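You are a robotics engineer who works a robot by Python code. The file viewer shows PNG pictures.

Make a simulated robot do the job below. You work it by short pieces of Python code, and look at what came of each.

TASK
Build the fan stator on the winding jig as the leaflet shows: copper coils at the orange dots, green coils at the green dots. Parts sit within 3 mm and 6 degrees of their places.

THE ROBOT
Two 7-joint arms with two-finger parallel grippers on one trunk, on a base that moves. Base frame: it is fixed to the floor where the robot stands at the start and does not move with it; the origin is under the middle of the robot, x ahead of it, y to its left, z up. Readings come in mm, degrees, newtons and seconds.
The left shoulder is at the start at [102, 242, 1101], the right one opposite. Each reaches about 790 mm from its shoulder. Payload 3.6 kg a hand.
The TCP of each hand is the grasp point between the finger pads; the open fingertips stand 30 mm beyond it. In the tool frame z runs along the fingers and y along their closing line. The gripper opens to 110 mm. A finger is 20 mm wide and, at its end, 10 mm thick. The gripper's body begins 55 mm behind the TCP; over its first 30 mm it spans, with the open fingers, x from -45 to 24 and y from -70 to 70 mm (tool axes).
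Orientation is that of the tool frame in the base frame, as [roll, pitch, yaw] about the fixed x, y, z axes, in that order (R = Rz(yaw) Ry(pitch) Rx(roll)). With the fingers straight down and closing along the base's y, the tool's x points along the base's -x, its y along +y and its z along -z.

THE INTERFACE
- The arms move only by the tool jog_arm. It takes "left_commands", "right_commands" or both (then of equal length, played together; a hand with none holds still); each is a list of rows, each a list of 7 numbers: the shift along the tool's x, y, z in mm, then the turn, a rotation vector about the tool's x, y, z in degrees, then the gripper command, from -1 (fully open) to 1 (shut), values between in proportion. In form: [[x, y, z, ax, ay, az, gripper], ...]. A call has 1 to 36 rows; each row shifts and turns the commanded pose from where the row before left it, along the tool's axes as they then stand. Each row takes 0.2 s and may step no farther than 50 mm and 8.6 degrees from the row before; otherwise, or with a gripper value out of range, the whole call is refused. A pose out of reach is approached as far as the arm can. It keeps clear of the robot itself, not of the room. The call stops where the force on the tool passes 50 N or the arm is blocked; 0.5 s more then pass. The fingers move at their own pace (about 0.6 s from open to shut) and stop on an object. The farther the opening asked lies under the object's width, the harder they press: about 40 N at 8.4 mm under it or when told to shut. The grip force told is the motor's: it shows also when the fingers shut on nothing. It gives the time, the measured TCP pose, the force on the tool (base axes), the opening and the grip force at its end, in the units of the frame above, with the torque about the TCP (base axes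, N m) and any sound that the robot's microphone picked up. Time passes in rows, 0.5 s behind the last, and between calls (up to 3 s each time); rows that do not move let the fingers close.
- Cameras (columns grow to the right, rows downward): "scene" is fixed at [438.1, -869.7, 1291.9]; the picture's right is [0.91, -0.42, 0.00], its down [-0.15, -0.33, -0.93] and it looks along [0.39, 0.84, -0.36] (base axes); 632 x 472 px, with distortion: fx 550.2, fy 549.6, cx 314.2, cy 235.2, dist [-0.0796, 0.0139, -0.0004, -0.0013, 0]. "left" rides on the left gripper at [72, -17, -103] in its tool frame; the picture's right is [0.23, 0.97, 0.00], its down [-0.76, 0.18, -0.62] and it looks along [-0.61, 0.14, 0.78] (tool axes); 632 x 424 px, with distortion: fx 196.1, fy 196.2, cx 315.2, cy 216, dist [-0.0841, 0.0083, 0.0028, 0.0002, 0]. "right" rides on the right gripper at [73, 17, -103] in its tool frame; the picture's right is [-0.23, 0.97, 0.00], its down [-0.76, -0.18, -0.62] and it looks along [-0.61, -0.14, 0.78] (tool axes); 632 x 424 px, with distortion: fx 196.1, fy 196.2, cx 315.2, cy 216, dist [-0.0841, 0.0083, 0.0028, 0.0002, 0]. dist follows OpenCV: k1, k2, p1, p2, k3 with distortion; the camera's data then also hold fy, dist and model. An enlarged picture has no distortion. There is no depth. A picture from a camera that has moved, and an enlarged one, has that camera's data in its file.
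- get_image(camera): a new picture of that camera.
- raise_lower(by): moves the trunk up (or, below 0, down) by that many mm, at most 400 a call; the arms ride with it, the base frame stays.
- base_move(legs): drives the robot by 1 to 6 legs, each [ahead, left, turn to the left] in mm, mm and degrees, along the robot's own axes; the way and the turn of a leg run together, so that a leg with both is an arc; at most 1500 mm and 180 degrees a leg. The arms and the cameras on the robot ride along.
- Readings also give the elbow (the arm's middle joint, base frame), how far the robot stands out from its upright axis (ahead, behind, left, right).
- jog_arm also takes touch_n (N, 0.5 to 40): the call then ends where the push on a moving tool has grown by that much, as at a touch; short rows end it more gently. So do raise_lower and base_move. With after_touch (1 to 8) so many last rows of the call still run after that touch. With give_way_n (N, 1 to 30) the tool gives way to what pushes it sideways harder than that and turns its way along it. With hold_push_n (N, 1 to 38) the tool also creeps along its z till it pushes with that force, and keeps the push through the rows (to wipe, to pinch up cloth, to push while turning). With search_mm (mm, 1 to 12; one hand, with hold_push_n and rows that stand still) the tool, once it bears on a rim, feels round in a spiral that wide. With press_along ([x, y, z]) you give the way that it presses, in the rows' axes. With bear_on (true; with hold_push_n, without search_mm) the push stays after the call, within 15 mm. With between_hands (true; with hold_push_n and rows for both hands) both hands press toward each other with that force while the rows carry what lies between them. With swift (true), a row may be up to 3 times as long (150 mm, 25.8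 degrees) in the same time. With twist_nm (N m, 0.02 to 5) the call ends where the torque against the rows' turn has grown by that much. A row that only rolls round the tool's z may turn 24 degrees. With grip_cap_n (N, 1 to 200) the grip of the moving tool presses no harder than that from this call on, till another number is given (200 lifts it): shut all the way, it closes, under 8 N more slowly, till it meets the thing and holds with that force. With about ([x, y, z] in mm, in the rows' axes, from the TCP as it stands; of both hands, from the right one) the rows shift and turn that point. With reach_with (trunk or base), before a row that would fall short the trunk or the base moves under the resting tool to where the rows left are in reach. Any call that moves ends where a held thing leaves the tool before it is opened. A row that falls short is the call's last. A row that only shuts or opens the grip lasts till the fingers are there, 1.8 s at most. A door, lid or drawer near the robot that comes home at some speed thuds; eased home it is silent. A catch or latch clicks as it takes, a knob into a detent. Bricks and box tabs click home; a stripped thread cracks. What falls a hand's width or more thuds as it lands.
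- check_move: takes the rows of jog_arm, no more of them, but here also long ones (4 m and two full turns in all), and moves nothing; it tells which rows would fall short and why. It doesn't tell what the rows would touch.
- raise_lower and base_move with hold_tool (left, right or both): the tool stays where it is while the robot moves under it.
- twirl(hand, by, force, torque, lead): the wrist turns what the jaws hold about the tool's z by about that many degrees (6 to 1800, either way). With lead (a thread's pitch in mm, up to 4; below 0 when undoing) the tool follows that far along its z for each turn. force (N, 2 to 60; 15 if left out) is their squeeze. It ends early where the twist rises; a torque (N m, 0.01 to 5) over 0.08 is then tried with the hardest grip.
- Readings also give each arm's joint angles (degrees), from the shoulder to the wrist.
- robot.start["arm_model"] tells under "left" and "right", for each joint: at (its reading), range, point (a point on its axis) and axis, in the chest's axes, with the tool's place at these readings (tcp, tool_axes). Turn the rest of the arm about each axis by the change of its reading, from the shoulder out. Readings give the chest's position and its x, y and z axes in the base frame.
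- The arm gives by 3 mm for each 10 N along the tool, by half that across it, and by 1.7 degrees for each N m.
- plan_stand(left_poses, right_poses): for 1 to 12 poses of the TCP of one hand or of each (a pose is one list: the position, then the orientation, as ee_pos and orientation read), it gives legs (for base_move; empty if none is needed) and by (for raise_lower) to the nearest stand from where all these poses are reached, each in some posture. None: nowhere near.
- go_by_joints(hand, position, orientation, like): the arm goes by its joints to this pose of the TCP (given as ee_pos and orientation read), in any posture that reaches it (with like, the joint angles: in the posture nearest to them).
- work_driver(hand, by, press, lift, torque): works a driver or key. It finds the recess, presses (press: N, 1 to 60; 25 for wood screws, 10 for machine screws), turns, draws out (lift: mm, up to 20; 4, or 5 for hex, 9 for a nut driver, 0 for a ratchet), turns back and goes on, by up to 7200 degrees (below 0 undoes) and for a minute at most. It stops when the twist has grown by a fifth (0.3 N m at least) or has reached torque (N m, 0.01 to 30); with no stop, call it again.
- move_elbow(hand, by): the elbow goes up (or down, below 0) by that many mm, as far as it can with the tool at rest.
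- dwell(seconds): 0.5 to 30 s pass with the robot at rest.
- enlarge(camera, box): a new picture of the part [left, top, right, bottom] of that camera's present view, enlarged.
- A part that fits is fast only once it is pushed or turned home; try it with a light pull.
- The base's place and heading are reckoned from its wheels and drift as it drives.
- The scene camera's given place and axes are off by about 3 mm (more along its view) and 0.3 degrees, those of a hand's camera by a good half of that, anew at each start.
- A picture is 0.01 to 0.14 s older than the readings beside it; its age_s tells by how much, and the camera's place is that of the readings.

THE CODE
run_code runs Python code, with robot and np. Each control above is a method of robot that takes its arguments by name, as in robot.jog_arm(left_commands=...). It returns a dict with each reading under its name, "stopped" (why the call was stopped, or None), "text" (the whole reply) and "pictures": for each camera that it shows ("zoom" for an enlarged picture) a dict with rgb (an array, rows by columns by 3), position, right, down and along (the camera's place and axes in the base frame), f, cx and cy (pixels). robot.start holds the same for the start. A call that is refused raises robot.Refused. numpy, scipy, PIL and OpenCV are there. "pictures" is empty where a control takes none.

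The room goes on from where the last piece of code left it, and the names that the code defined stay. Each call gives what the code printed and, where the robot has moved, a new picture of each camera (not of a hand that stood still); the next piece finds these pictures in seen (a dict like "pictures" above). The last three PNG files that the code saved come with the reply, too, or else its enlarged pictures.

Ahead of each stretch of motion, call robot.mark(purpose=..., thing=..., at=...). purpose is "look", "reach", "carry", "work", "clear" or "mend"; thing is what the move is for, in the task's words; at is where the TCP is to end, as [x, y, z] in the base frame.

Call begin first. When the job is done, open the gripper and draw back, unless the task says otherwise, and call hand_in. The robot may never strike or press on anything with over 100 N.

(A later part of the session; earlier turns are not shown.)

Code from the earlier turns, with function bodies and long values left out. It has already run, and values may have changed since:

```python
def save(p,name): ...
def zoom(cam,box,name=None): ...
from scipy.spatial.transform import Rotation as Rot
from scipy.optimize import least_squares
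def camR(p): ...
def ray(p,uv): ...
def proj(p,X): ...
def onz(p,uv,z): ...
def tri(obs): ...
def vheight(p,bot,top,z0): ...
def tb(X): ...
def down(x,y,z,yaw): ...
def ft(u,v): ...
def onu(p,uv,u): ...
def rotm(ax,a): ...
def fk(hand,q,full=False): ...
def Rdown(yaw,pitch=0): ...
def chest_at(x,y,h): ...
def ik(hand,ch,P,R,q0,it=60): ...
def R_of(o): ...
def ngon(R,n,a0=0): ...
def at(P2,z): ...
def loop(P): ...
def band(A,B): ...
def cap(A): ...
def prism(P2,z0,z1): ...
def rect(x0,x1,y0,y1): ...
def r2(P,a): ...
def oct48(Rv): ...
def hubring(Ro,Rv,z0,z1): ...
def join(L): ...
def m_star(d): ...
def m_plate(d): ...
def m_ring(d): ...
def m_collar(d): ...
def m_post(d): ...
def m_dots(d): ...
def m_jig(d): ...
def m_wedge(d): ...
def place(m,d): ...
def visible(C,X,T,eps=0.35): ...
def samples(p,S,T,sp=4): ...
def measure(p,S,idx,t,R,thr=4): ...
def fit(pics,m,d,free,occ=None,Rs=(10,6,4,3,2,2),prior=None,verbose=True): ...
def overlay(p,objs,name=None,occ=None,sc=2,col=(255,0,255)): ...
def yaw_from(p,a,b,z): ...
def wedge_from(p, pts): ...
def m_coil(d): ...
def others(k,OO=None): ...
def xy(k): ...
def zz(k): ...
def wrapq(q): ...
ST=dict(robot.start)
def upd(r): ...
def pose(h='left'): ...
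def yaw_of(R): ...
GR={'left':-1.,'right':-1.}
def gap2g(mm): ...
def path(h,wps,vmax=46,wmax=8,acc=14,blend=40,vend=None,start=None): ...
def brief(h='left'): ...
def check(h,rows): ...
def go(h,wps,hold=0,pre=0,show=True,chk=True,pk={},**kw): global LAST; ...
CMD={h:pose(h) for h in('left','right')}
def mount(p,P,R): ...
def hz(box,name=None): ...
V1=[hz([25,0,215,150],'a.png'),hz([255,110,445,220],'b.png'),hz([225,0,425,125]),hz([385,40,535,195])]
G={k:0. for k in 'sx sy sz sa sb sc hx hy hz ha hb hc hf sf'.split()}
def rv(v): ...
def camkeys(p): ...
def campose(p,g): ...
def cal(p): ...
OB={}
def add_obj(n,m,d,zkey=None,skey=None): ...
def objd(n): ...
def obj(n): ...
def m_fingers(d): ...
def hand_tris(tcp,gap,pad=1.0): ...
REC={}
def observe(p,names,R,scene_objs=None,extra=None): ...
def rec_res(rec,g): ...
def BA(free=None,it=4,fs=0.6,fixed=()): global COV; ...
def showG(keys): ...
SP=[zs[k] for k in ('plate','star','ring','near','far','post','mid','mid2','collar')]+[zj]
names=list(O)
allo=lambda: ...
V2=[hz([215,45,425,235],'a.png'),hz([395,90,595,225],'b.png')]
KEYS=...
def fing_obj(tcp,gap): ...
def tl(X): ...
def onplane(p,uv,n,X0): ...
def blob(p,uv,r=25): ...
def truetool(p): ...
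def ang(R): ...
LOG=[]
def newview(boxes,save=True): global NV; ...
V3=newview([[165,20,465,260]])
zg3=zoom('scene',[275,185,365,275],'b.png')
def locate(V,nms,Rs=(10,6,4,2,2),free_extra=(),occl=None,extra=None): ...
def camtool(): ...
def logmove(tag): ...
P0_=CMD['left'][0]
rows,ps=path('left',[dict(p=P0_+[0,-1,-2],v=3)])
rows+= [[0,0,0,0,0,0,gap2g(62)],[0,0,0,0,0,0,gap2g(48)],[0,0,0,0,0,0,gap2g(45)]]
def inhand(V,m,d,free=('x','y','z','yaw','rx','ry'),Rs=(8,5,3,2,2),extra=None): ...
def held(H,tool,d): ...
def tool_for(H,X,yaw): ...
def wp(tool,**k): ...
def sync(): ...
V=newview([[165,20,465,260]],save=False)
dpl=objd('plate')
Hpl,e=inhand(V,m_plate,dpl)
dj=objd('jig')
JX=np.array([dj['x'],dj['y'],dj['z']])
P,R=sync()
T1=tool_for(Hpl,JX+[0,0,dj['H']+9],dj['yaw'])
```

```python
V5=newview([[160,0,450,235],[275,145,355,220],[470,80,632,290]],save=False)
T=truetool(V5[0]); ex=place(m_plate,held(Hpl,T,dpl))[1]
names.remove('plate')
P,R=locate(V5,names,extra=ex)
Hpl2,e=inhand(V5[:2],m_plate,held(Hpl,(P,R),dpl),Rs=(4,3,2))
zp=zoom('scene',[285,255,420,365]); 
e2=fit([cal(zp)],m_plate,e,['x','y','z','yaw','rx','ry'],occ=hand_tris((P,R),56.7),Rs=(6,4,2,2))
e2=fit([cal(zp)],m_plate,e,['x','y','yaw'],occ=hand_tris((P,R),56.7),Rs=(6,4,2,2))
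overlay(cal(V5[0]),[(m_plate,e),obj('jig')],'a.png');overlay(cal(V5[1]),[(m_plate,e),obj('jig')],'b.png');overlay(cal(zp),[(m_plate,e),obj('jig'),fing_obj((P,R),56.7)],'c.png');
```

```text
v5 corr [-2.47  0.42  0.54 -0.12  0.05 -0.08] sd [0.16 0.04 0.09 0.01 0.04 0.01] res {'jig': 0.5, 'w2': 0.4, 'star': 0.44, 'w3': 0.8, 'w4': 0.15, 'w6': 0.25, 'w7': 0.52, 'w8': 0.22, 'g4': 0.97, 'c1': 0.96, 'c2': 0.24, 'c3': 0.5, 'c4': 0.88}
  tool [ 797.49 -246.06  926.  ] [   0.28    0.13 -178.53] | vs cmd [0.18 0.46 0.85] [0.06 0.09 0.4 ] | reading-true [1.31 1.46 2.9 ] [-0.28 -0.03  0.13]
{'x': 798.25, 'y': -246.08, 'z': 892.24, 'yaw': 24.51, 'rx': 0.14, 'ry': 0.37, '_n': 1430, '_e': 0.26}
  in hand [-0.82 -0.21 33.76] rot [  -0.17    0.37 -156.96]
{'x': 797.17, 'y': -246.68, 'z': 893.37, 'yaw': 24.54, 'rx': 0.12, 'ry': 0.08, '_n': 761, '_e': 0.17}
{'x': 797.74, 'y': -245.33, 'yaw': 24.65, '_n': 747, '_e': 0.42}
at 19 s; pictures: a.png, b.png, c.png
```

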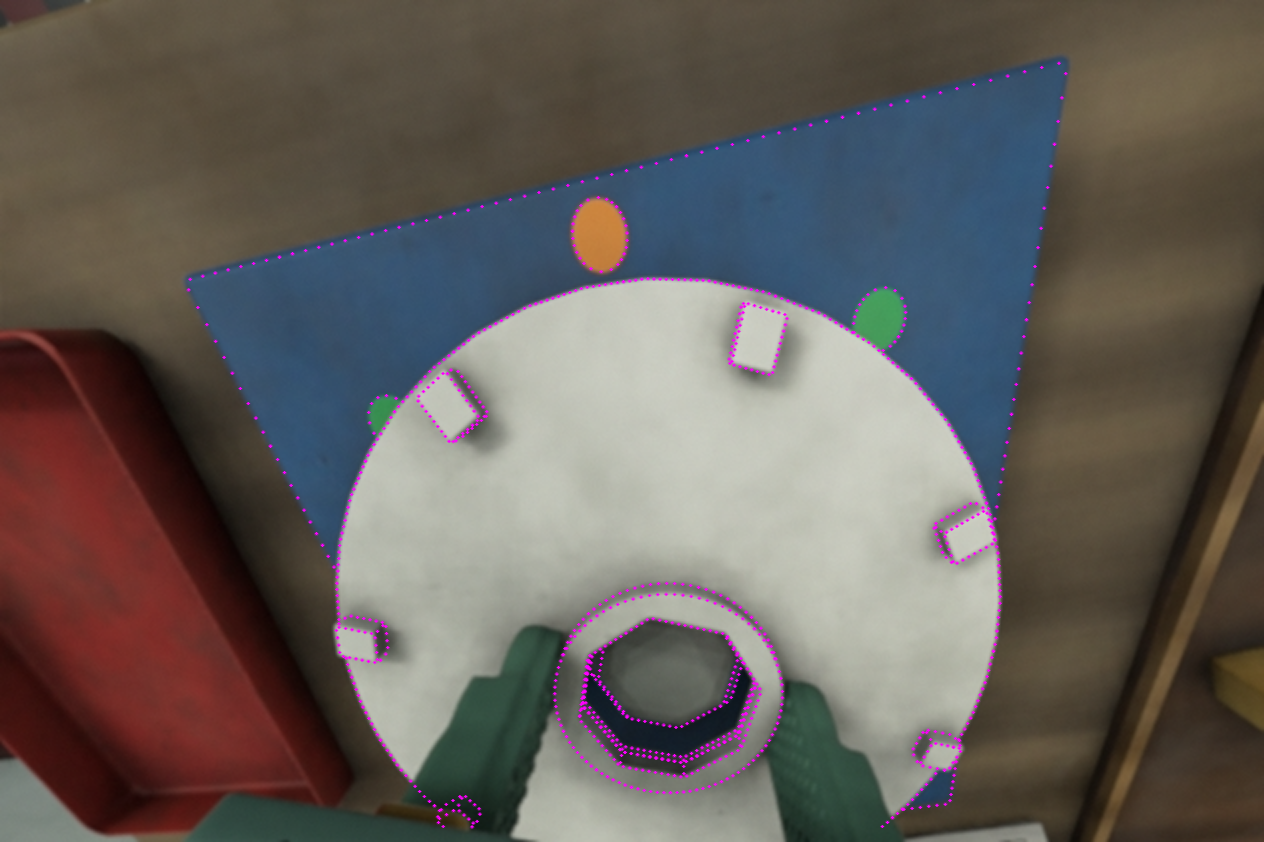

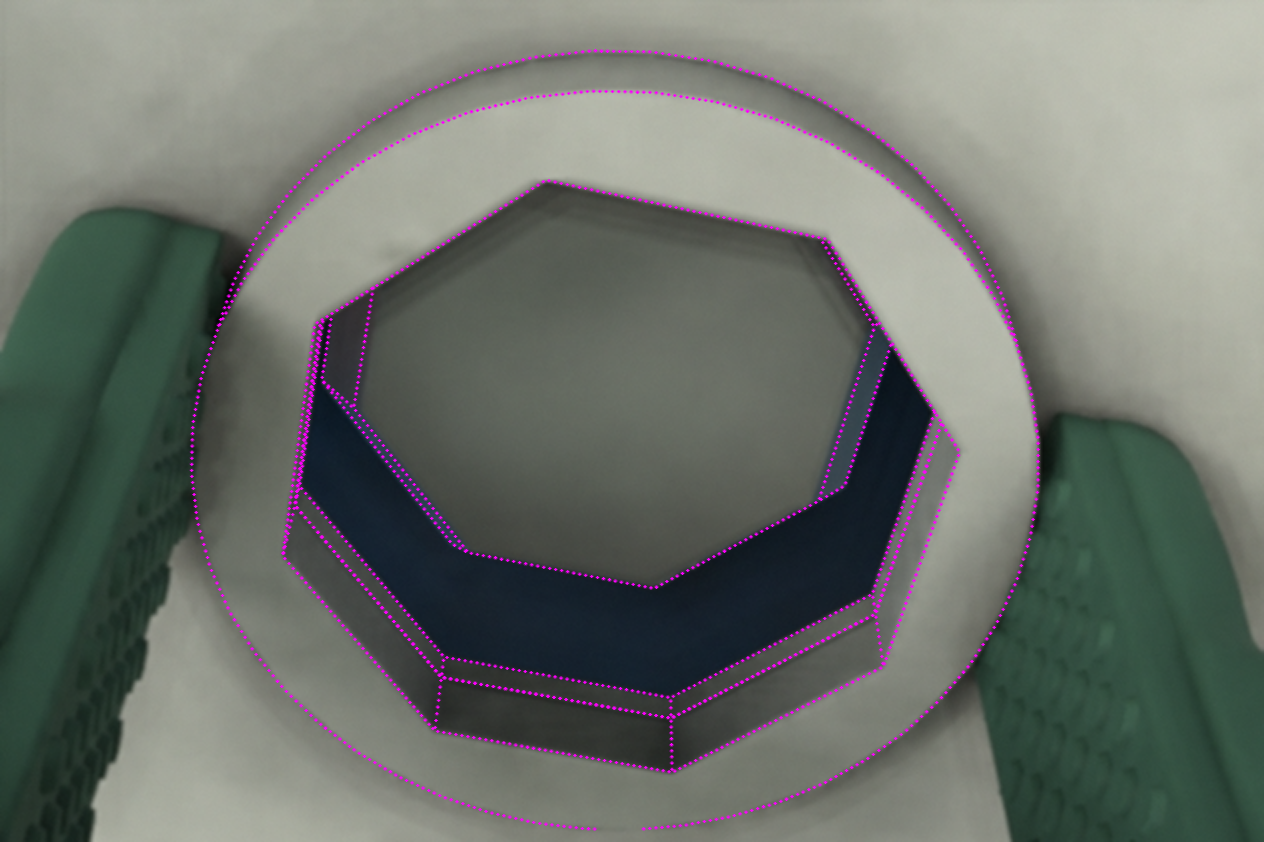

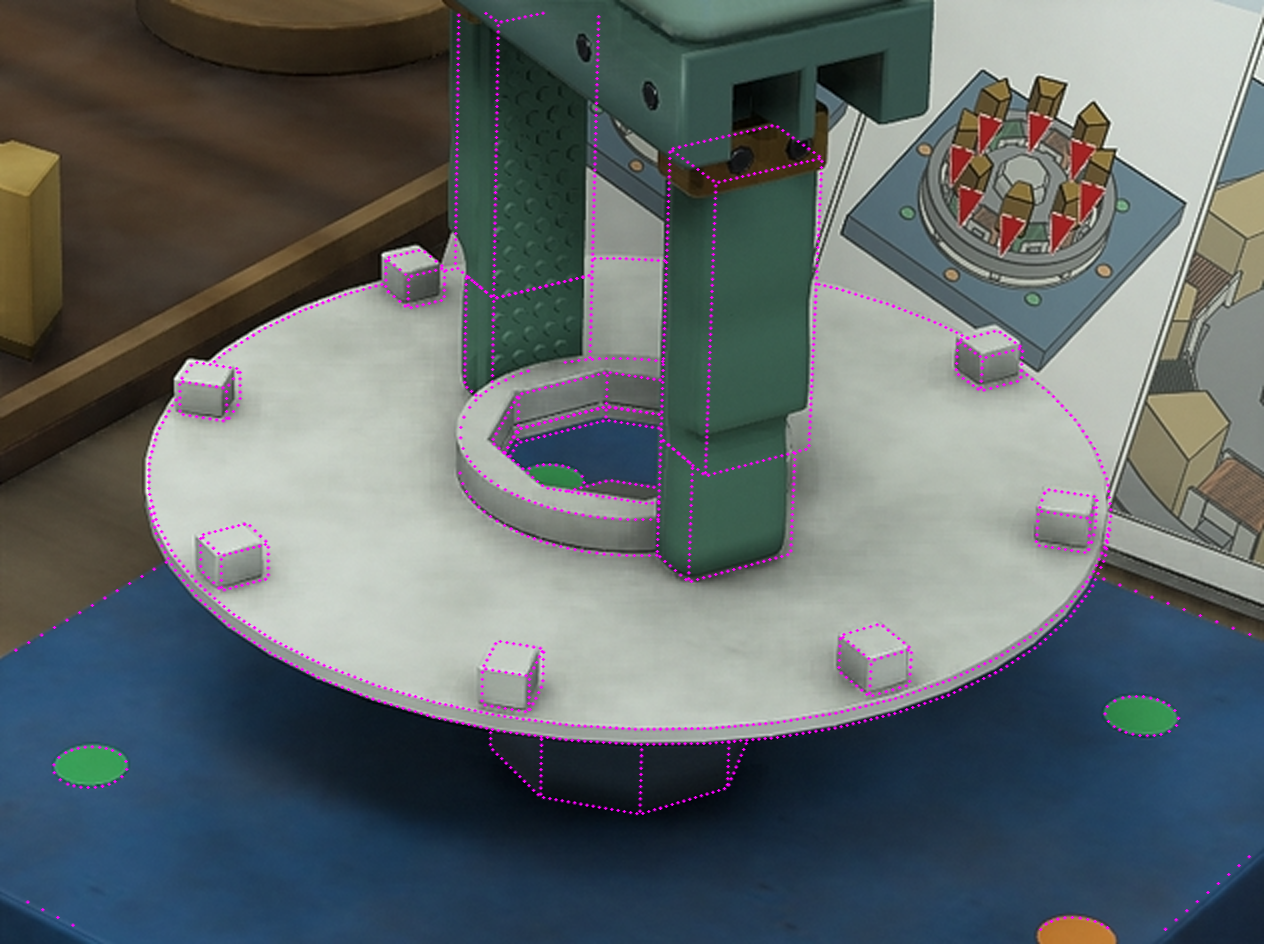

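```python
def add_obj(n,m,d,zkey=None,skey=None,dims=None,tilt=False):
    dims=dims or {k:v for k,v in d.items() if k not in('x','y','z','yaw','rx','ry','_n','_e')}
    keys=[n+'.x',n+'.y',zkey or n+'.z',n+'.yaw',skey or n+'.s']+([n+'.rx',n+'.ry'] if tilt else [])
    for k,v in zip(keys,[d['x'],d['y'],d['z'],d['yaw'],0.,d.get('rx',0),d.get('ry',0)]):
        if k.startswith(n+'.') or k not in G: G[k]=float(v)
    OB[n]=(m,dims,keys)
def objd(n):
    m,dims,keys=OB[n]; s=1+G[keys[4]]/100
    d=dict({k:(v if k=='la' else v*s) for k,v in dims.items()},x=G[keys[0]],y=G[keys[1]],z=G[keys[2]],yaw=G[keys[3]])
    if len(keys)>5: d.update(rx=G[keys[5]],ry=G[keys[6]])
    return d
def rec_res(rec,g):
    p,n,Xl,uv,nr,w=rec; k=OB[n][2]; P,R,f=campose(p,g)
    Ro=R_of([g[k[5]],g[k[6]],g[k[3]]] if len(k)>5 else [0,0,g[k[3]]])
    X=(Xl*(1+g[k[4]]/100))@Ro.T+[g[k[0]],g[k[1]],g[k[2]]]
    C=(X-P)@R.T; return np.sum((C[:,:2]/C[:,2:]*f+[p['cx'],p['cy']]-uv)*nr,1)
def refit_dims(n,keys,cls=None):
    """refit class dims on all recorded pictures of the instances"""
    inst=[k for k in OB if OB[k][1] is OB[n][1]]; m,dims,kk=OB[n]; recs=[]
    for (pid,k),r in list(REC.items()):
        if k in inst: recs.append((r,RIDX[(pid,k)]))
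    def res(x):
        S,_=m(dict(dims,**dict(zip(keys,x)))); out=[]
        for r,(idx,t) in recs:
            Xl=S[idx,0]+(S[idx,1]-S[idx,0])*t[:,None]; out.append(rec_res((r[0],r[1],Xl)+r[3:],G)*r[5])
        return np.r_[np.concatenate(out),(x-np.array([dims[k] for k in keys]))*0.5]
    s=least_squares(res,[dims[k] for k in keys],loss='cauchy',f_scale=0.6); dims.update(zip(keys,map(float,s.x)))
    S,_=m(dims)
    for r,(idx,t) in recs: REC[(id(r[0]),r[1])]=(r[0],r[1],S[idx,0]+(S[idx,1]-S[idx,0])*t[:,None])+r[3:]
    print(n,{k:round(v,2) for k,v in objd(n).items() if k in dims})
RIDX={}; OBS={}
def observe(p,names,R,scene_objs=None,extra=None):
    OBS[id(p)]=(p,list(names),scene_objs,extra)
    q=cal(p); D={n:objd(n) for n in set(names)|set(scene_objs or [])}; PL={n:place(OB[n][0],D[n]) for n in D}
    HT=hand_tris(truetool(p) if p.get('cam')=='left' else p['tcp'],p['gap']) if 'tcp' in p else None
    for n in names:
        S,T=PL[n]; d=D[n]; X=S.reshape(-1,3); uv=proj(q,X); h,w=q['rgb'].shape[:2]; REC.pop((id(p),n),None)
        if not np.any((uv[:,0]>0)&(uv[:,0]<w)&(uv[:,1]>0)&(uv[:,1]<h)&((X-q['position'])@q['along']>5)): continue
        TT=[T]+[PL[k][1] for k in PL if k!=n and np.hypot(D[k]['x']-d['x'],D[k]['y']-d['y'])<170]
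        if HT is not None: TT.append(HT)
        if extra is not None: TT.append(extra)
        idx,t=samples(q,S,np.concatenate(TT),sp=5)
        if len(idx)<12: continue
        idx,t,uv,nr,w=measure(q,S,idx,t,R)
        if len(idx)<12: continue
        S0_,_=OB[n][0](OB[n][1]); REC[(id(p),n)]=(p,n,S0_[idx,0]+(S0_[idx,1]-S0_[idx,0])*t[:,None],uv,nr,w); RIDX[(id(p),n)]=(idx,t)
CD=OB['g1'][1]; WD=OB['w1'][1]
for n in names:
    if n[1].isdigit(): OB[n]=(OB[n][0],WD if n[0]=='w' else CD,OB[n][2])
add_obj('plateH',m_plate,e,skey='plate.s',dims=OB['plate'][1],tilt=True)
zp['tcp']=(P,R); zp['gap']=56.7
def reobs(R=2):
    for p,n,so,ex in list(OBS.values()): observe(p,n,R,so,ex)
for p in SP+V1+V2+V3: observe(p,names+['plate'],2)
for p in V5+[zp]: observe(p,names+['plateH'],3)
for it in range(3):
    BA(it=3)
    refit_dims('jig',['Rv','Rt','c','H','r','s','t']); refit_dims('plate',['Rv','Rh','t','h','l0','l1','lw','lh']); refit_dims('g1',['L','a','tf','hw','hh']); refit_dims('w1',['D','a1','a2','c','ci']); refit_dims('star',['Rh','Rv','w','H'])
    reobs(2)
BA(it=3); showG(KEYS); showG([k for k in G if k.startswith('v') or k.startswith('plateH')])
```

```text
jig {'Rv': 23.36, 'Rt': 19.85, 'c': 5.68, 'H': 41.57, 'r': 6.59, 'R': 94.13, 's': 103.81, 't': 21.46}
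plate {'Rp': 82.96, 'Rv': 23.63, 'Rh': 28.95, 't': 2.73, 'h': 6.82, 'l0': 71.96, 'l1': 80.75, 'lw': 3.86, 'lh': 6.62, 'la': 22.45}
g1 {'L': 9.56, 'a': 12.06, 'H': 30.04, 'tf': 0.98, 'hw': 5.66, 'hh': 8.47, 'e': 0.99}
w1 {'D': 9.51, 'a1': 6.51, 'a2': 13.32, 'H': 40.03, 'c': 4.48, 'ci': 1.48}
star {'Rh': 43.04, 'Rv': 23.71, 'Rt': 68.53, 'w': 4.88, 'H': 15.7}
jig {'Rv': 23.35, 'Rt': 19.78, 'c': 5.75, 'H': 41.6, 'r': 6.59, 'R': 94.07, 's': 103.84, 't': 21.47}
plate {'Rp': 82.94, 'Rv': 23.61, 'Rh': 28.93, 't': 2.73, 'h': 6.82, 'l0': 71.98, 'l1': 80.77, 'lw': 3.86, 'lh': 6.62, 'la': 22.45}
g1 {'L': 9.56, 'a': 12.04, 'H': 30.03, 'tf': 0.98, 'hw': 5.68, 'hh': 8.47, 'e': 0.99}
w1 {'D': 9.51, 'a1': 6.44, 'a2': 13.24, 'H': 40.08, 'c': 4.52, 'ci': 1.58}
star {'Rh': 43.09, 'Rv': 23.67, 'Rt': 68.56, 'w': 4.92, 'H': 15.59}
jig {'Rv': 23.35, 'Rt': 19.77, 'c': 5.75, 'H': 41.6, 'r': 6.59, 'R': 94.05, 's': 103.86, 't': 21.46}
plate {'Rp': 82.94, 'Rv': 23.61, 'Rh': 28.93, 't': 2.72, 'h': 6.82, 'l0': 71.98, 'l1': 80.77, 'lw': 3.86, 'lh': 6.61, 'la': 22.45}
g1 {'L': 9.56, 'a': 12.03, 'H': 30.03, 'tf': 0.99, 'hw': 5.68, 'hh': 8.48, 'e': 0.99}
w1 {'D': 9.51, 'a1': 6.4, 'a2': 13.2, 'H': 40.12, 'c': 4.56, 'ci': 1.71}
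star {'Rh': 43.12, 'Rv': 23.63, 'Rt': 68.63, 'w': 4.95, 'H': 15.5}
sx=8.87±3.00 sy=-0.63±3.16 sz=1.96±1.74 sa=-0.07±0.01 sb=0.27±0.01 sc=-0.12±0.14 hx=0.03±1.91 hy=-0.53±1.82 hz=0.70±1.76 ha=0.16±0.06 hb=-0.02±0.10 hc=-0.12±0.11 ztray=825.34±1.88 jig.x=800.07±2.05 jig.y=-246.32±2.08 jig.z=840.91±1.86 jig.yaw=24.55±0.14 jig.s=-0.55±0.27 plate.x=903.51±2.00 plate.y=104.78±2.00 plate.z=838.95±1.86 plate.yaw=24.65±0.14 plate.s=-2.13±0.27 star.s=-0.43±0.27 ring.s=-0.61±0.28 coil.s=-0.54±0.27 wedge.s=0.21±0.27 collar.s=-0.84±0.29
v1.a=0.06±0.06 v1.b=0.09±0.07 v1.c=-0.03±0.06 v1.x=0.28±0.58 v1.y=-0.50±0.56 v1.z=-0.25±0.64 v2.a=0.04±0.06 v2.b=0.03±0.07 v2.c=0.10±0.06 v2.x=0.17±0.57 v2.y=0.42±0.57 v2.z=-0.02±0.52 v3.x=0.00±0.57 v3.y=-0.07±0.57 v3.z=-0.48±0.56 v3.a=-0.06±0.06 v3.b=0.00±0.07 v3.c=0.04±0.06 v5.x=-0.46±0.81 v5.y=0.16±0.86 v5.z=0.54±0.51 v5.a=-0.09±0.06 v5.b=-0.08±0.07 v5.c=-0.09±0.06 plateH.x=799.91±2.05 plateH.y=-245.74±2.07 plateH.z=892.65±1.81 plateH.yaw=24.98±0.14 plateH.rx=-0.02±0.05 plateH.ry=-0.02±0.05
at 19 s; pictures: none, as the robot has not moved
```

```python
def rel_hold(V,n):
    P,R=truetool(V[0]); e=objd(n); return (R.T@(np.array([e['x'],e['y'],e['z']])-P),R.T@R_of([e.get('rx',0),e.get('ry',0),e['yaw']]))
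Hpl=rel_hold(V5,'plateH'); print(Hpl[0])
dj=objd('jig'); JX=np.array([dj['x'],dj['y'],dj['z']])
CMD['left']=truetool(V5[0])
Ta=tool_for(Hpl,JX+[0,0,dj['H']+2],dj['yaw']); Tb=tool_for(Hpl,JX+[0,0,dj['H']-10],dj['yaw']); Tc=tool_for(Hpl,JX+[0,0,5],dj['yaw']); Td=tool_for(Hpl,JX+[0,0,-2],dj['yaw'])
r=go('left',[wp(Ta,v=5,r=2),wp(Tb,v=3,r=2),wp(Tc,v=5,r=2),wp(Td,v=2)],touch_n=7)
logmove('plate down');
```

```text
[-0.72 -0.24 33.54]
t=22.0 pos=[ 798.8 -245.   875.7] ori=[180.0, 0.1, -178.8] err=[-0.52  1.24  3.25] eang=[-0.24 -0.05 -0.27] F=[1.3, 2.0, 2.2] T=[-0.27, 0.03, -0.02] gap=56.7 gf=39.9 q=[103.0, 3.1, -96.4, 85.5, 121.4, -100.6, 114.3] stop=None
plate down true [ 797.86 -246.91  874.22] [   0.12   -0.07 -178.64] err [-1.45 -0.67  1.77] [-0.12 -0.02 -0.1 ]
at 22 s; pictures: scene, left
```

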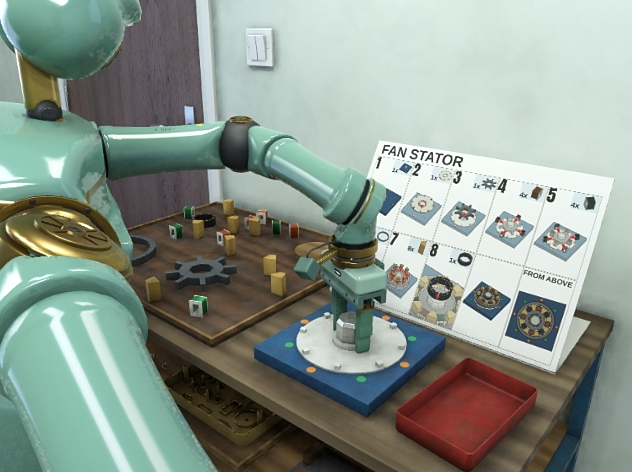

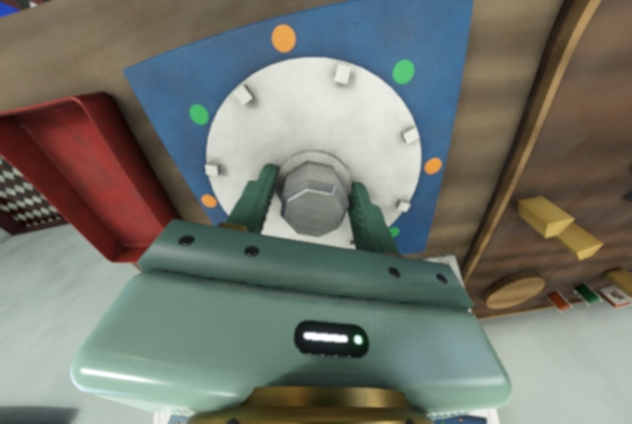

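```python
V6=newview([[120,0,480,265]],save=False)
add_obj('plateJ',m_plate,dict(dpl,x=JX[0],y=JX[1],z=JX[2],yaw=dj['yaw']),skey='plate.s',dims=OB['plate'][1],tilt=True)
zp=zoom('scene',[280,290,420,390]); zp['tcp']=camtool(); zp['gap']=56.7
fk_=OB['plateJ'][2][:4]+OB['plateJ'][2][5:]
observe(zp,['jig','plateJ'],4); BA(free=set(fk_))
P,R=locate(V6,['jig','plateJ'],free_extra=fk_)
observe(zp,['jig','plateJ'],2); BA(); showG(['jig.x','jig.y','jig.z','jig.yaw']+fk_)
ds=objd('star'); print(ds)
CMD['left']=truetool(V6[0]); P=CMD['left'][0]
ys=ds['yaw']+22.5+90
for k in (0,45,90,135):
    rows,ps=path('left',[dict(p=P+[0,0,62],r=25),dict(p=[ds['x'],ds['y'],925],yaw=ys+k,r=10),dict(p=[ds['x'],ds['y'],ds['z']+32])]); print(ys+k,len(rows),check('left',rows))
```

```text
v6 corr [ 1.06  0.01  1.04  0.1  -0.03  0.08] sd [0.23 0.22 0.13 0.07 0.09 0.05] res {'jig': 0.32, 'plateJ': 0.24}
  tool [ 798.96 -246.62  875.33] [   0.22   -0.1  -178.56] | vs cmd [-0.35 -0.38  2.88] [-0.02 -0.05 -0.02] | reading-true [-0.16  1.62  0.37] [-0.21  0.   -0.24]
jig.x=799.69±2.00 jig.y=-246.44±2.00 jig.z=840.62±1.79 jig.yaw=24.49±0.12 plateJ.x=799.27±2.00 plateJ.y=-246.90±2.00 plateJ.z=841.31±1.79 plateJ.yaw=24.45±0.13 plateJ.rx=0.10±0.05 plateJ.ry=-0.06±0.05
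{'Rh': 43.202044526814745, 'Rv': 23.670524685508692, 'Rt': 68.75599999853603, 'w': 4.954838843225246, 'H': 15.528911906921957, 'x': 660.5979029951459, 'y': 112.28109905468474, 'z': 825.0343747523245, 'yaw': -11.59967338369857}
100.90032661630143 17 every row is in reach
145.9003266163014 15 every row is in reach
190.9003266163014 15 every row is in reach
235.9003266163014 15 every row is in reach
at 22 s; pictures: scene, 118_zoom.png, 119_zoom.png
```

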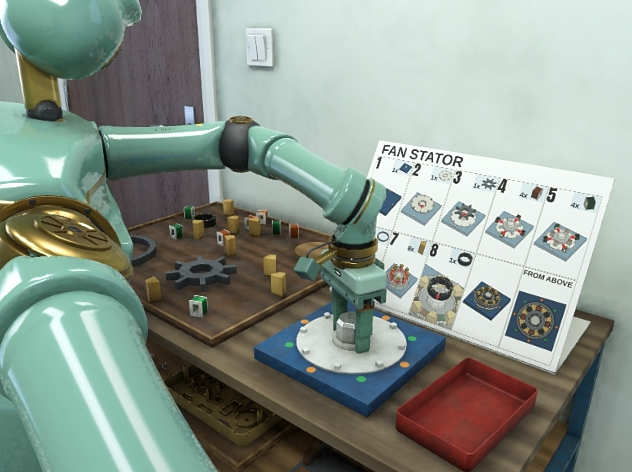

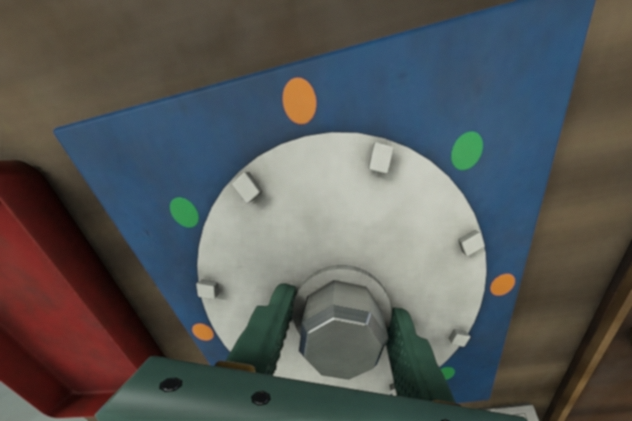

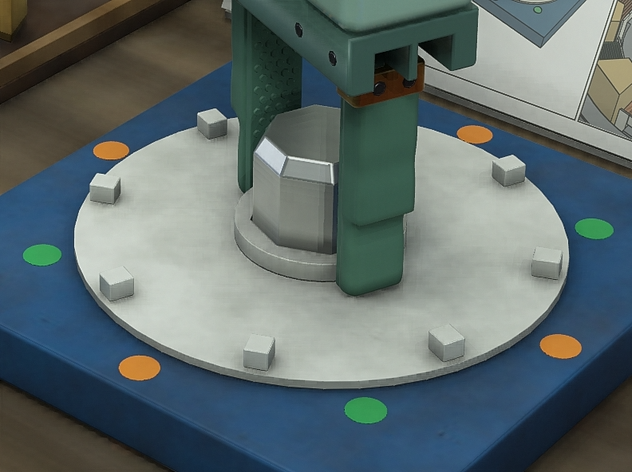

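```python
def pathrows(wps,lead=[],hold=1,**pk):
    g0=GR['left']
    if lead: GR['left']=lead[-1][6]
    rows,ps=path('left',wps,**pk); GR['left']=g0
    return list(lead)+rows+[[0,0,0,0,0,0,rows[-1][6]]]*hold,ps
def run(rows,ps,chk=True,**kw):
    global LAST
    assert len(rows)<=36,len(rows)
    if chk:
        t=check('left',rows)
        if 'fall short' in t: raise RuntimeError(t)
    r=upd(robot.jog_arm(left_commands=[[float(x) for x in w] for w in rows],**kw)); LAST=r
    if ps: CMD['left']=ps[-1]
    GR['left']=rows[-1][6]; brief()
    if r['stopped'] or 'sound' in r['text'] or 'heard' in r['text']: print([l for l in r['text'].split('\n') if not l.startswith(('left_','right_','chest','robot x','trunk','stands','time'))])
    return r
def still(gap,n=1): return [[0,0,0,0,0,0,gap2g(gap)]]*n
P=CMD['left'][0]
robot.mark(purpose='clear',thing='end plate',at=list(P+[0,0,55]))
rows,ps=pathrows([dict(p=P+[0,0,14],v=12,r=5),dict(p=P+[0,0,62],r=22,g=gap2g(80)),dict(p=[ds['x'],ds['y'],925],yaw=190.9,g=gap2g(102),r=30),dict(p=[ds['x'],ds['y'],888],v=20)],lead=still(70,2))
# split after the lift so that each stretch has its own mark
def run2(rows,ps,k,mark2,**kw):
    pass
robot.mark(purpose='reach',thing='star core',at=[ds['x'],ds['y'],ds['z']+32.5])
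run(rows,ps); logmove('star hover');
```

```text
t=26.2 pos=[664.  115.5 886.1] ori=[-179.4, -0.4, -169.5] err=[ 3.4   3.22 -1.9 ] eang=[-0.66  0.28 -0.4 ] F=[1.3, 0.6, 0.8] T=[-0.02, 0.01, -0.01] gap=102.0 gf=0.1 q=[104.9, 80.9, -98.8, 140.1, 117.3, -102.5, 101.5] stop=None
star hover true [664.25 114.05 882.99] [  -0.31    0.39 -169.26] err [ 3.65  1.77 -5.01] [-0.31  0.39 -0.16]
at 26 s; pictures: scene, left
```

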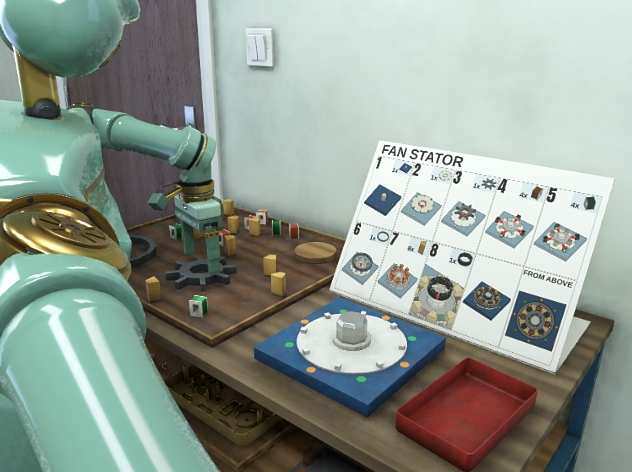

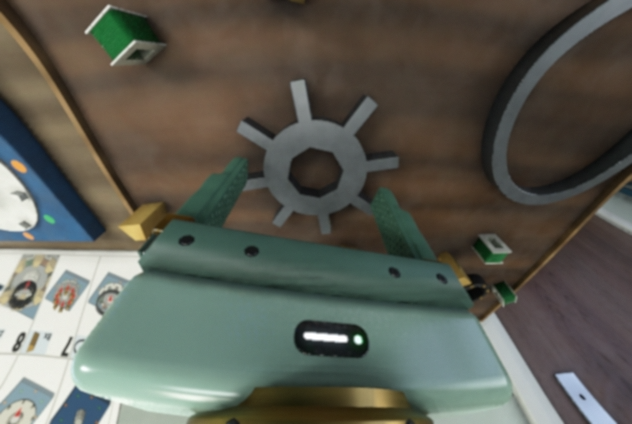

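```python
print(LAST['chest position'],LAST['chest axes'],LAST['trunk travel left (down, up)'],LAST['left_elbow'],LAST['robot x, y, heading'])
V7=newview([[215,65,425,245],[440,0,632,290],[60,0,220,100]],save=False)
P,R=locate(V7,names,Rs=(14,8,5,3,2))
zp=zoom('scene',[290,290,420,385]); add_obj('plateF',m_plate,objd('plateJ'),skey='plate.s',dims=OB['plate'][1],zkey='jig.z'); observe(zp,['jig','plateF'],3)
for it in range(2):
    BA(it=3); refit_dims('star',['Rh','Rv','w','H']); refit_dims('ring',['Ri','H']); refit_dims('g1',['L','a','tf','hw','hh']); reobs()
BA(); showG(KEYS+['plateF.x','plateF.y','plateF.yaw']); showG([k for k in G if k.startswith('v')])
print(truetool(V7[0])[0],objd('star'))
overlay(cal(V7[0]),allo(),'a.png');overlay(cal(V7[1]),allo(),'b.png');overlay(cal(zp),[obj('jig'),obj('plateF')],'c.png');
```

```text
[397.2, -197.5, 1109.0] [[0.9742, 0.005, -0.2258], [-0.0051, 1.0, 0.0], [0.2258, 0.0011, 0.9742]] [-221.0, 542.0] [492.5, 349.1, 1104.7] [316.6, -194.8, 0.3]
v7 corr [-0.79 -1.3   0.48  0.18  0.01  0.02] sd [0.12 0.09 0.07 0.02 0.05 0.01] res {'star': 0.47, 'ring': 0.4, 'collar': 0.14, 'w1': 0.94, 'g2': 0.56, 'g3': 0.86, 'g1': 0.57}
  tool [663.43 113.11 883.54] [  -0.13    0.41 -169.24] | vs cmd [ 2.83  0.82 -4.46] [-0.13  0.4  -0.14] | reading-true [0.57 2.39 2.56] [-0.54 -0.12 -0.26]
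star {'Rh': 43.11, 'Rv': 23.58, 'Rt': 68.7, 'w': 4.89, 'H': 15.41}
ring {'Ro': 82.11, 'Ri': 69.72, 'H': 15.45}
g1 {'L': 9.58, 'a': 12.04, 'H': 30.08, 'tf': 0.98, 'hw': 5.71, 'hh': 8.49, 'e': 1.0}
star {'Rh': 43.08, 'Rv': 23.57, 'Rt': 68.76, 'w': 4.87, 'H': 15.35}
ring {'Ro': 82.07, 'Ri': 69.71, 'H': 15.45}
g1 {'L': 9.58, 'a': 12.05, 'H': 30.1, 'tf': 0.98, 'hw': 5.71, 'hh': 8.49, 'e': 1.0}
sx=6.01±2.44 sy=-0.00±2.49 sz=1.44±1.71 sa=-0.05±0.01 sb=0.23±0.01 sc=-0.25±0.11 hx=0.56±1.84 hy=-0.72±1.76 hz=0.30±1.74 ha=0.10±0.05 hb=-0.06±0.08 hc=-0.02±0.09 ztray=825.03±1.77 jig.x=799.23±1.91 jig.y=-245.94±1.91 jig.z=840.53±1.76 jig.yaw=24.43±0.11 jig.s=-0.52±0.21 plate.x=903.56±1.96 plate.y=105.28±1.96 plate.z=838.66±1.76 plate.yaw=24.52±0.11 plate.s=-2.02±0.20 star.s=-0.30±0.21 ring.s=-0.63±0.21 coil.s=-0.31±0.21 wedge.s=0.26±0.21 collar.s=-0.71±0.24 plateF.x=799.42±1.91 plateF.y=-246.45±1.91 plateF.yaw=24.38±0.13
v1.a=0.04±0.05 v1.b=0.10±0.06 v1.c=-0.06±0.05 v1.x=0.29±0.50 v1.y=-0.20±0.49 v1.z=-0.44±0.55 v2.a=0.02±0.05 v2.b=0.03±0.07 v2.c=0.06±0.05 v2.x=0.44±0.52 v2.y=0.59±0.51 v2.z=-0.36±0.42 v3.x=0.35±0.52 v3.y=0.13±0.51 v3.z=-0.85±0.44 v3.a=-0.09±0.05 v3.b=0.02±0.07 v3.c=0.00±0.05 v5.x=-1.02±0.61 v5.y=0.23±0.63 v5.z=0.06±0.41 v5.a=-0.12±0.05 v5.b=-0.07±0.06 v5.c=-0.11±0.05 v6.x=0.57±0.62 v6.y=0.08±0.64 v6.z=0.55±0.44 v6.a=0.08±0.08 v6.b=-0.00±0.10 v6.c=0.07±0.07 v7.x=-0.63±0.60 v7.y=-0.83±0.59 v7.z=0.88±0.43 v7.a=0.06±0.06 v7.b=-0.03±0.07 v7.c=0.04±0.05
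[663.18 113.68 884.16] {'Rh': 43.1084263977025, 'Rv': 23.590192020191076, 'Rt': 68.80147694983576, 'w': 4.876735341143995, 'H': 15.36123654996315, 'x': 660.5901989942083, 'y': 113.18549539317821, 'z': 825.033090373037, 'yaw': -11.607217481015827}
at 26 s; pictures: a.png, b.png, c.png
```

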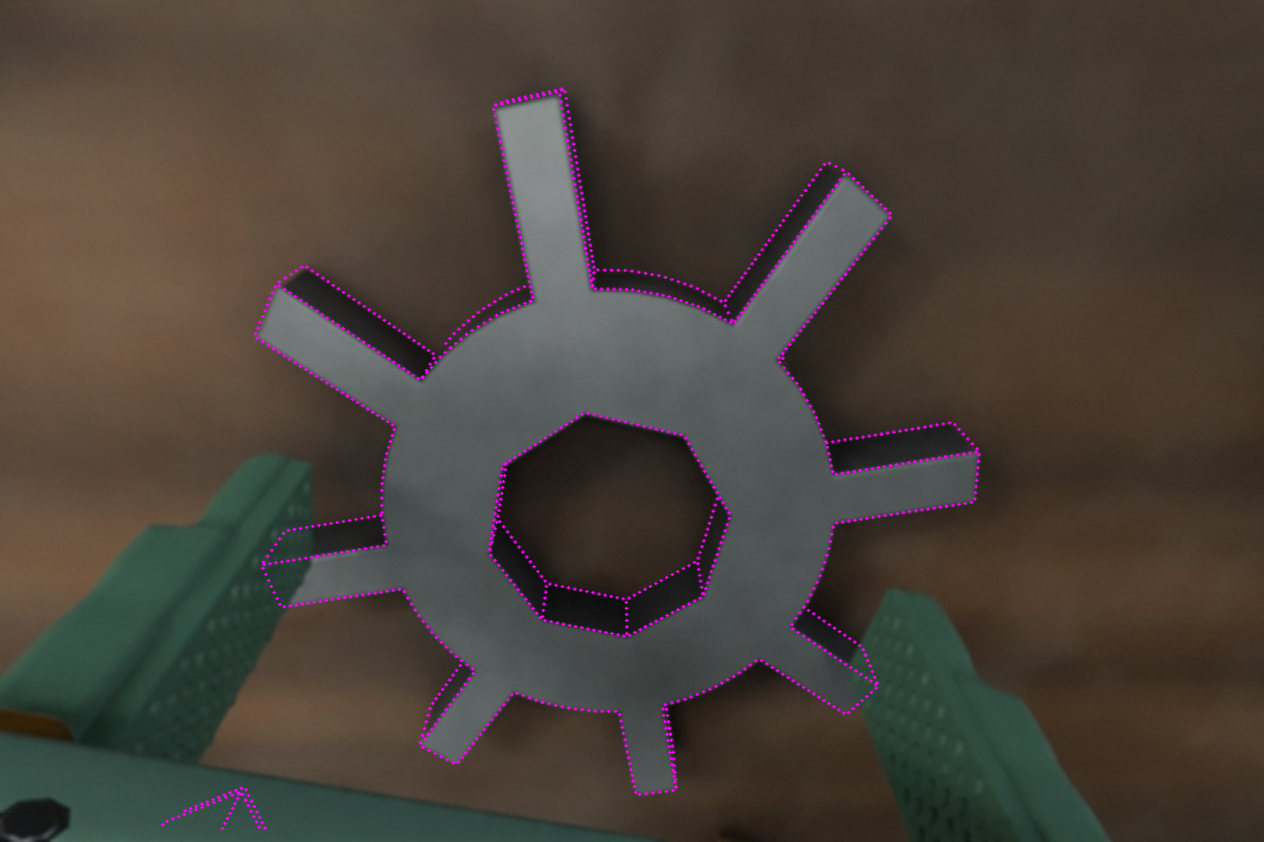

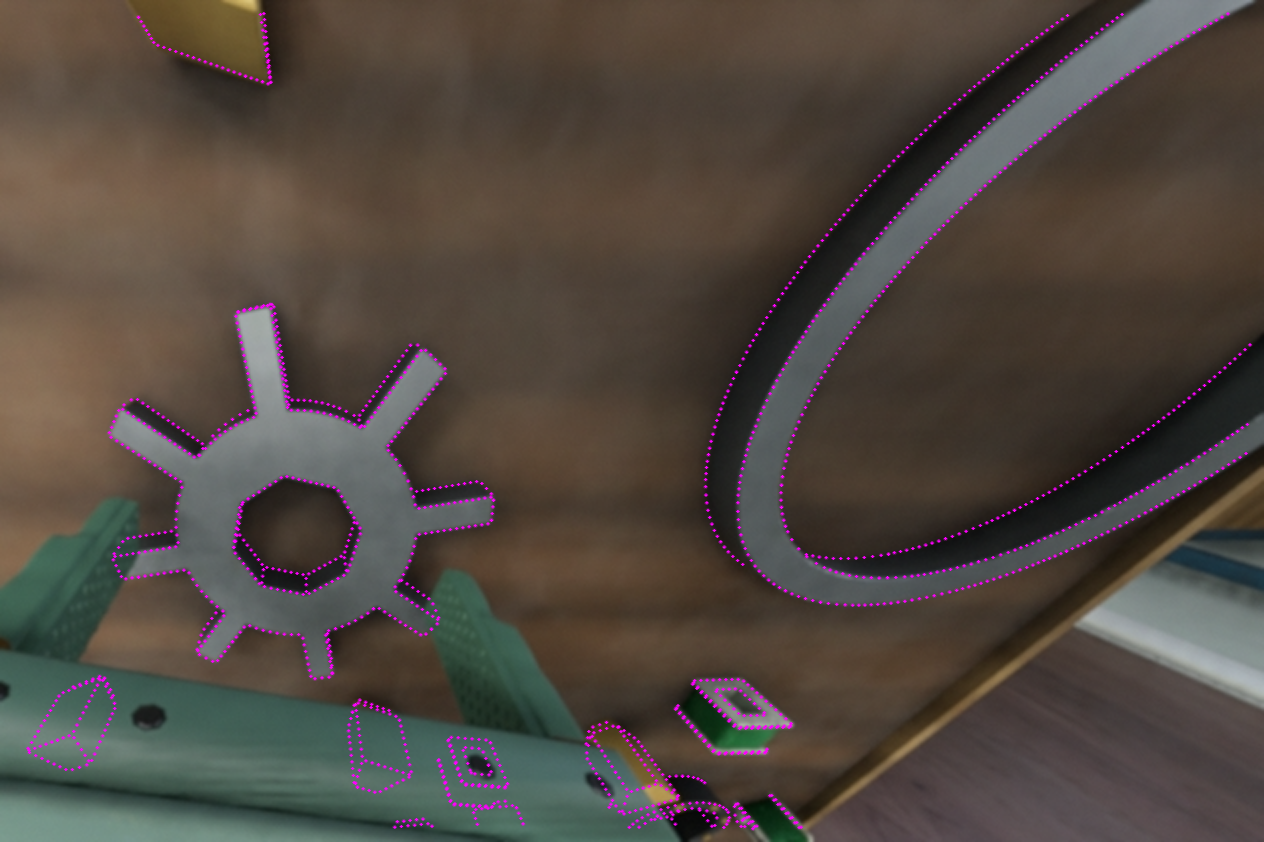

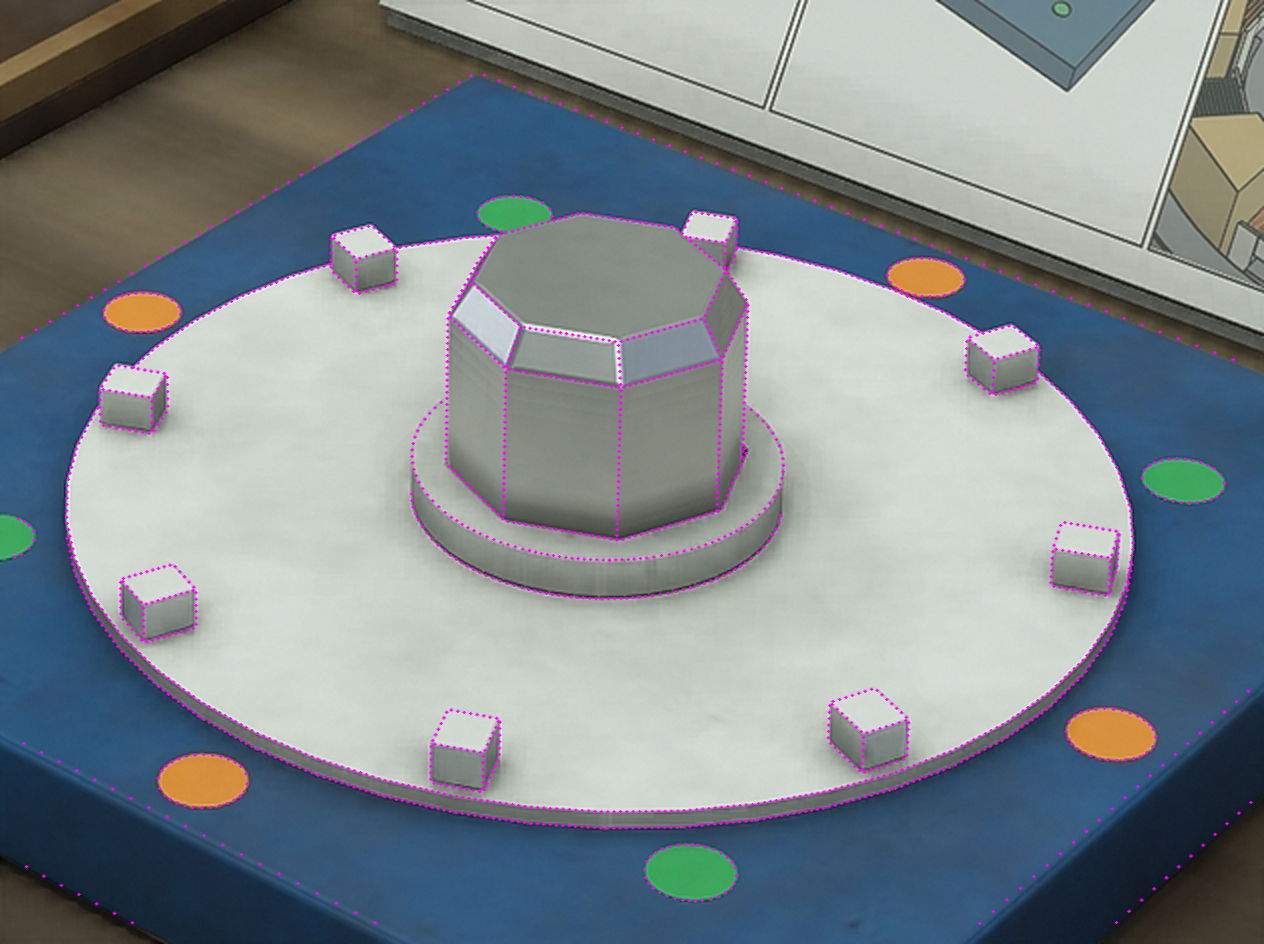

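```python
ds=objd('star'); CMD['left']=truetool(V7[0])
tgt=np.array([ds['x'],ds['y'],ds['z']+33.5])
rows,ps=pathrows([dict(p=tgt+[0,0,13],yaw=ds['yaw']+22.5+180,r=5,v=10),dict(p=tgt,v=8)],hold=1)
rows+=still(92)+still(76)+still(72,2)
run(rows,ps)
V8=newview([[195,60,445,265],[440,0,632,290],[60,0,220,100]],save=False)
names.remove('star'); ex=place(m_star,ds)[1]
P,R=locate(V8,names,extra=ex)
Hst,e=inhand(V8[:1],m_star,ds); overlay(cal(V8[0]),[(m_star,e)],'a.png');
```

```text
t=28.8 pos=[660.6 114.2 860. ] ori=[-179.9, 0.1, -169.5] err=[0.01 1.01 1.47] eang=[-0.08 -0.12 -0.39] F=[0.4, -0.7, 0.3] T=[-0.16, -0.2, 0.03] gap=85.6 gf=40.3 q=[100.6, 80.5, -100.6, 140.3, 109.7, -98.4, 100.8] stop=None
v8 corr [-0.12 -1.34 -0.71  0.2   0.03 -0.01] sd [0.13 0.13 0.08 0.03 0.06 0.01] res {'ring': 0.42, 'w1': 0.38, 'g2': 0.52, 'g1': 0.98}
  tool [659.74 113.14 857.94] [   0.36    0.02 -169.44] | vs cmd [-0.85 -0.04 -0.6 ] [ 0.36  0.02 -0.33] | reading-true [0.86 1.06 2.06] [-0.44 -0.13 -0.07]
{'x': 660.24, 'y': 113.22, 'z': 823.91, 'yaw': -11.67, 'rx': 0.2, 'ry': -0.18, '_n': 544, '_e': 0.15}
  in hand [-0.48 -0.22 34.02] rot [ -0.15  -0.27 157.77]
at 29 s; pictures: scene, left, a.png
```

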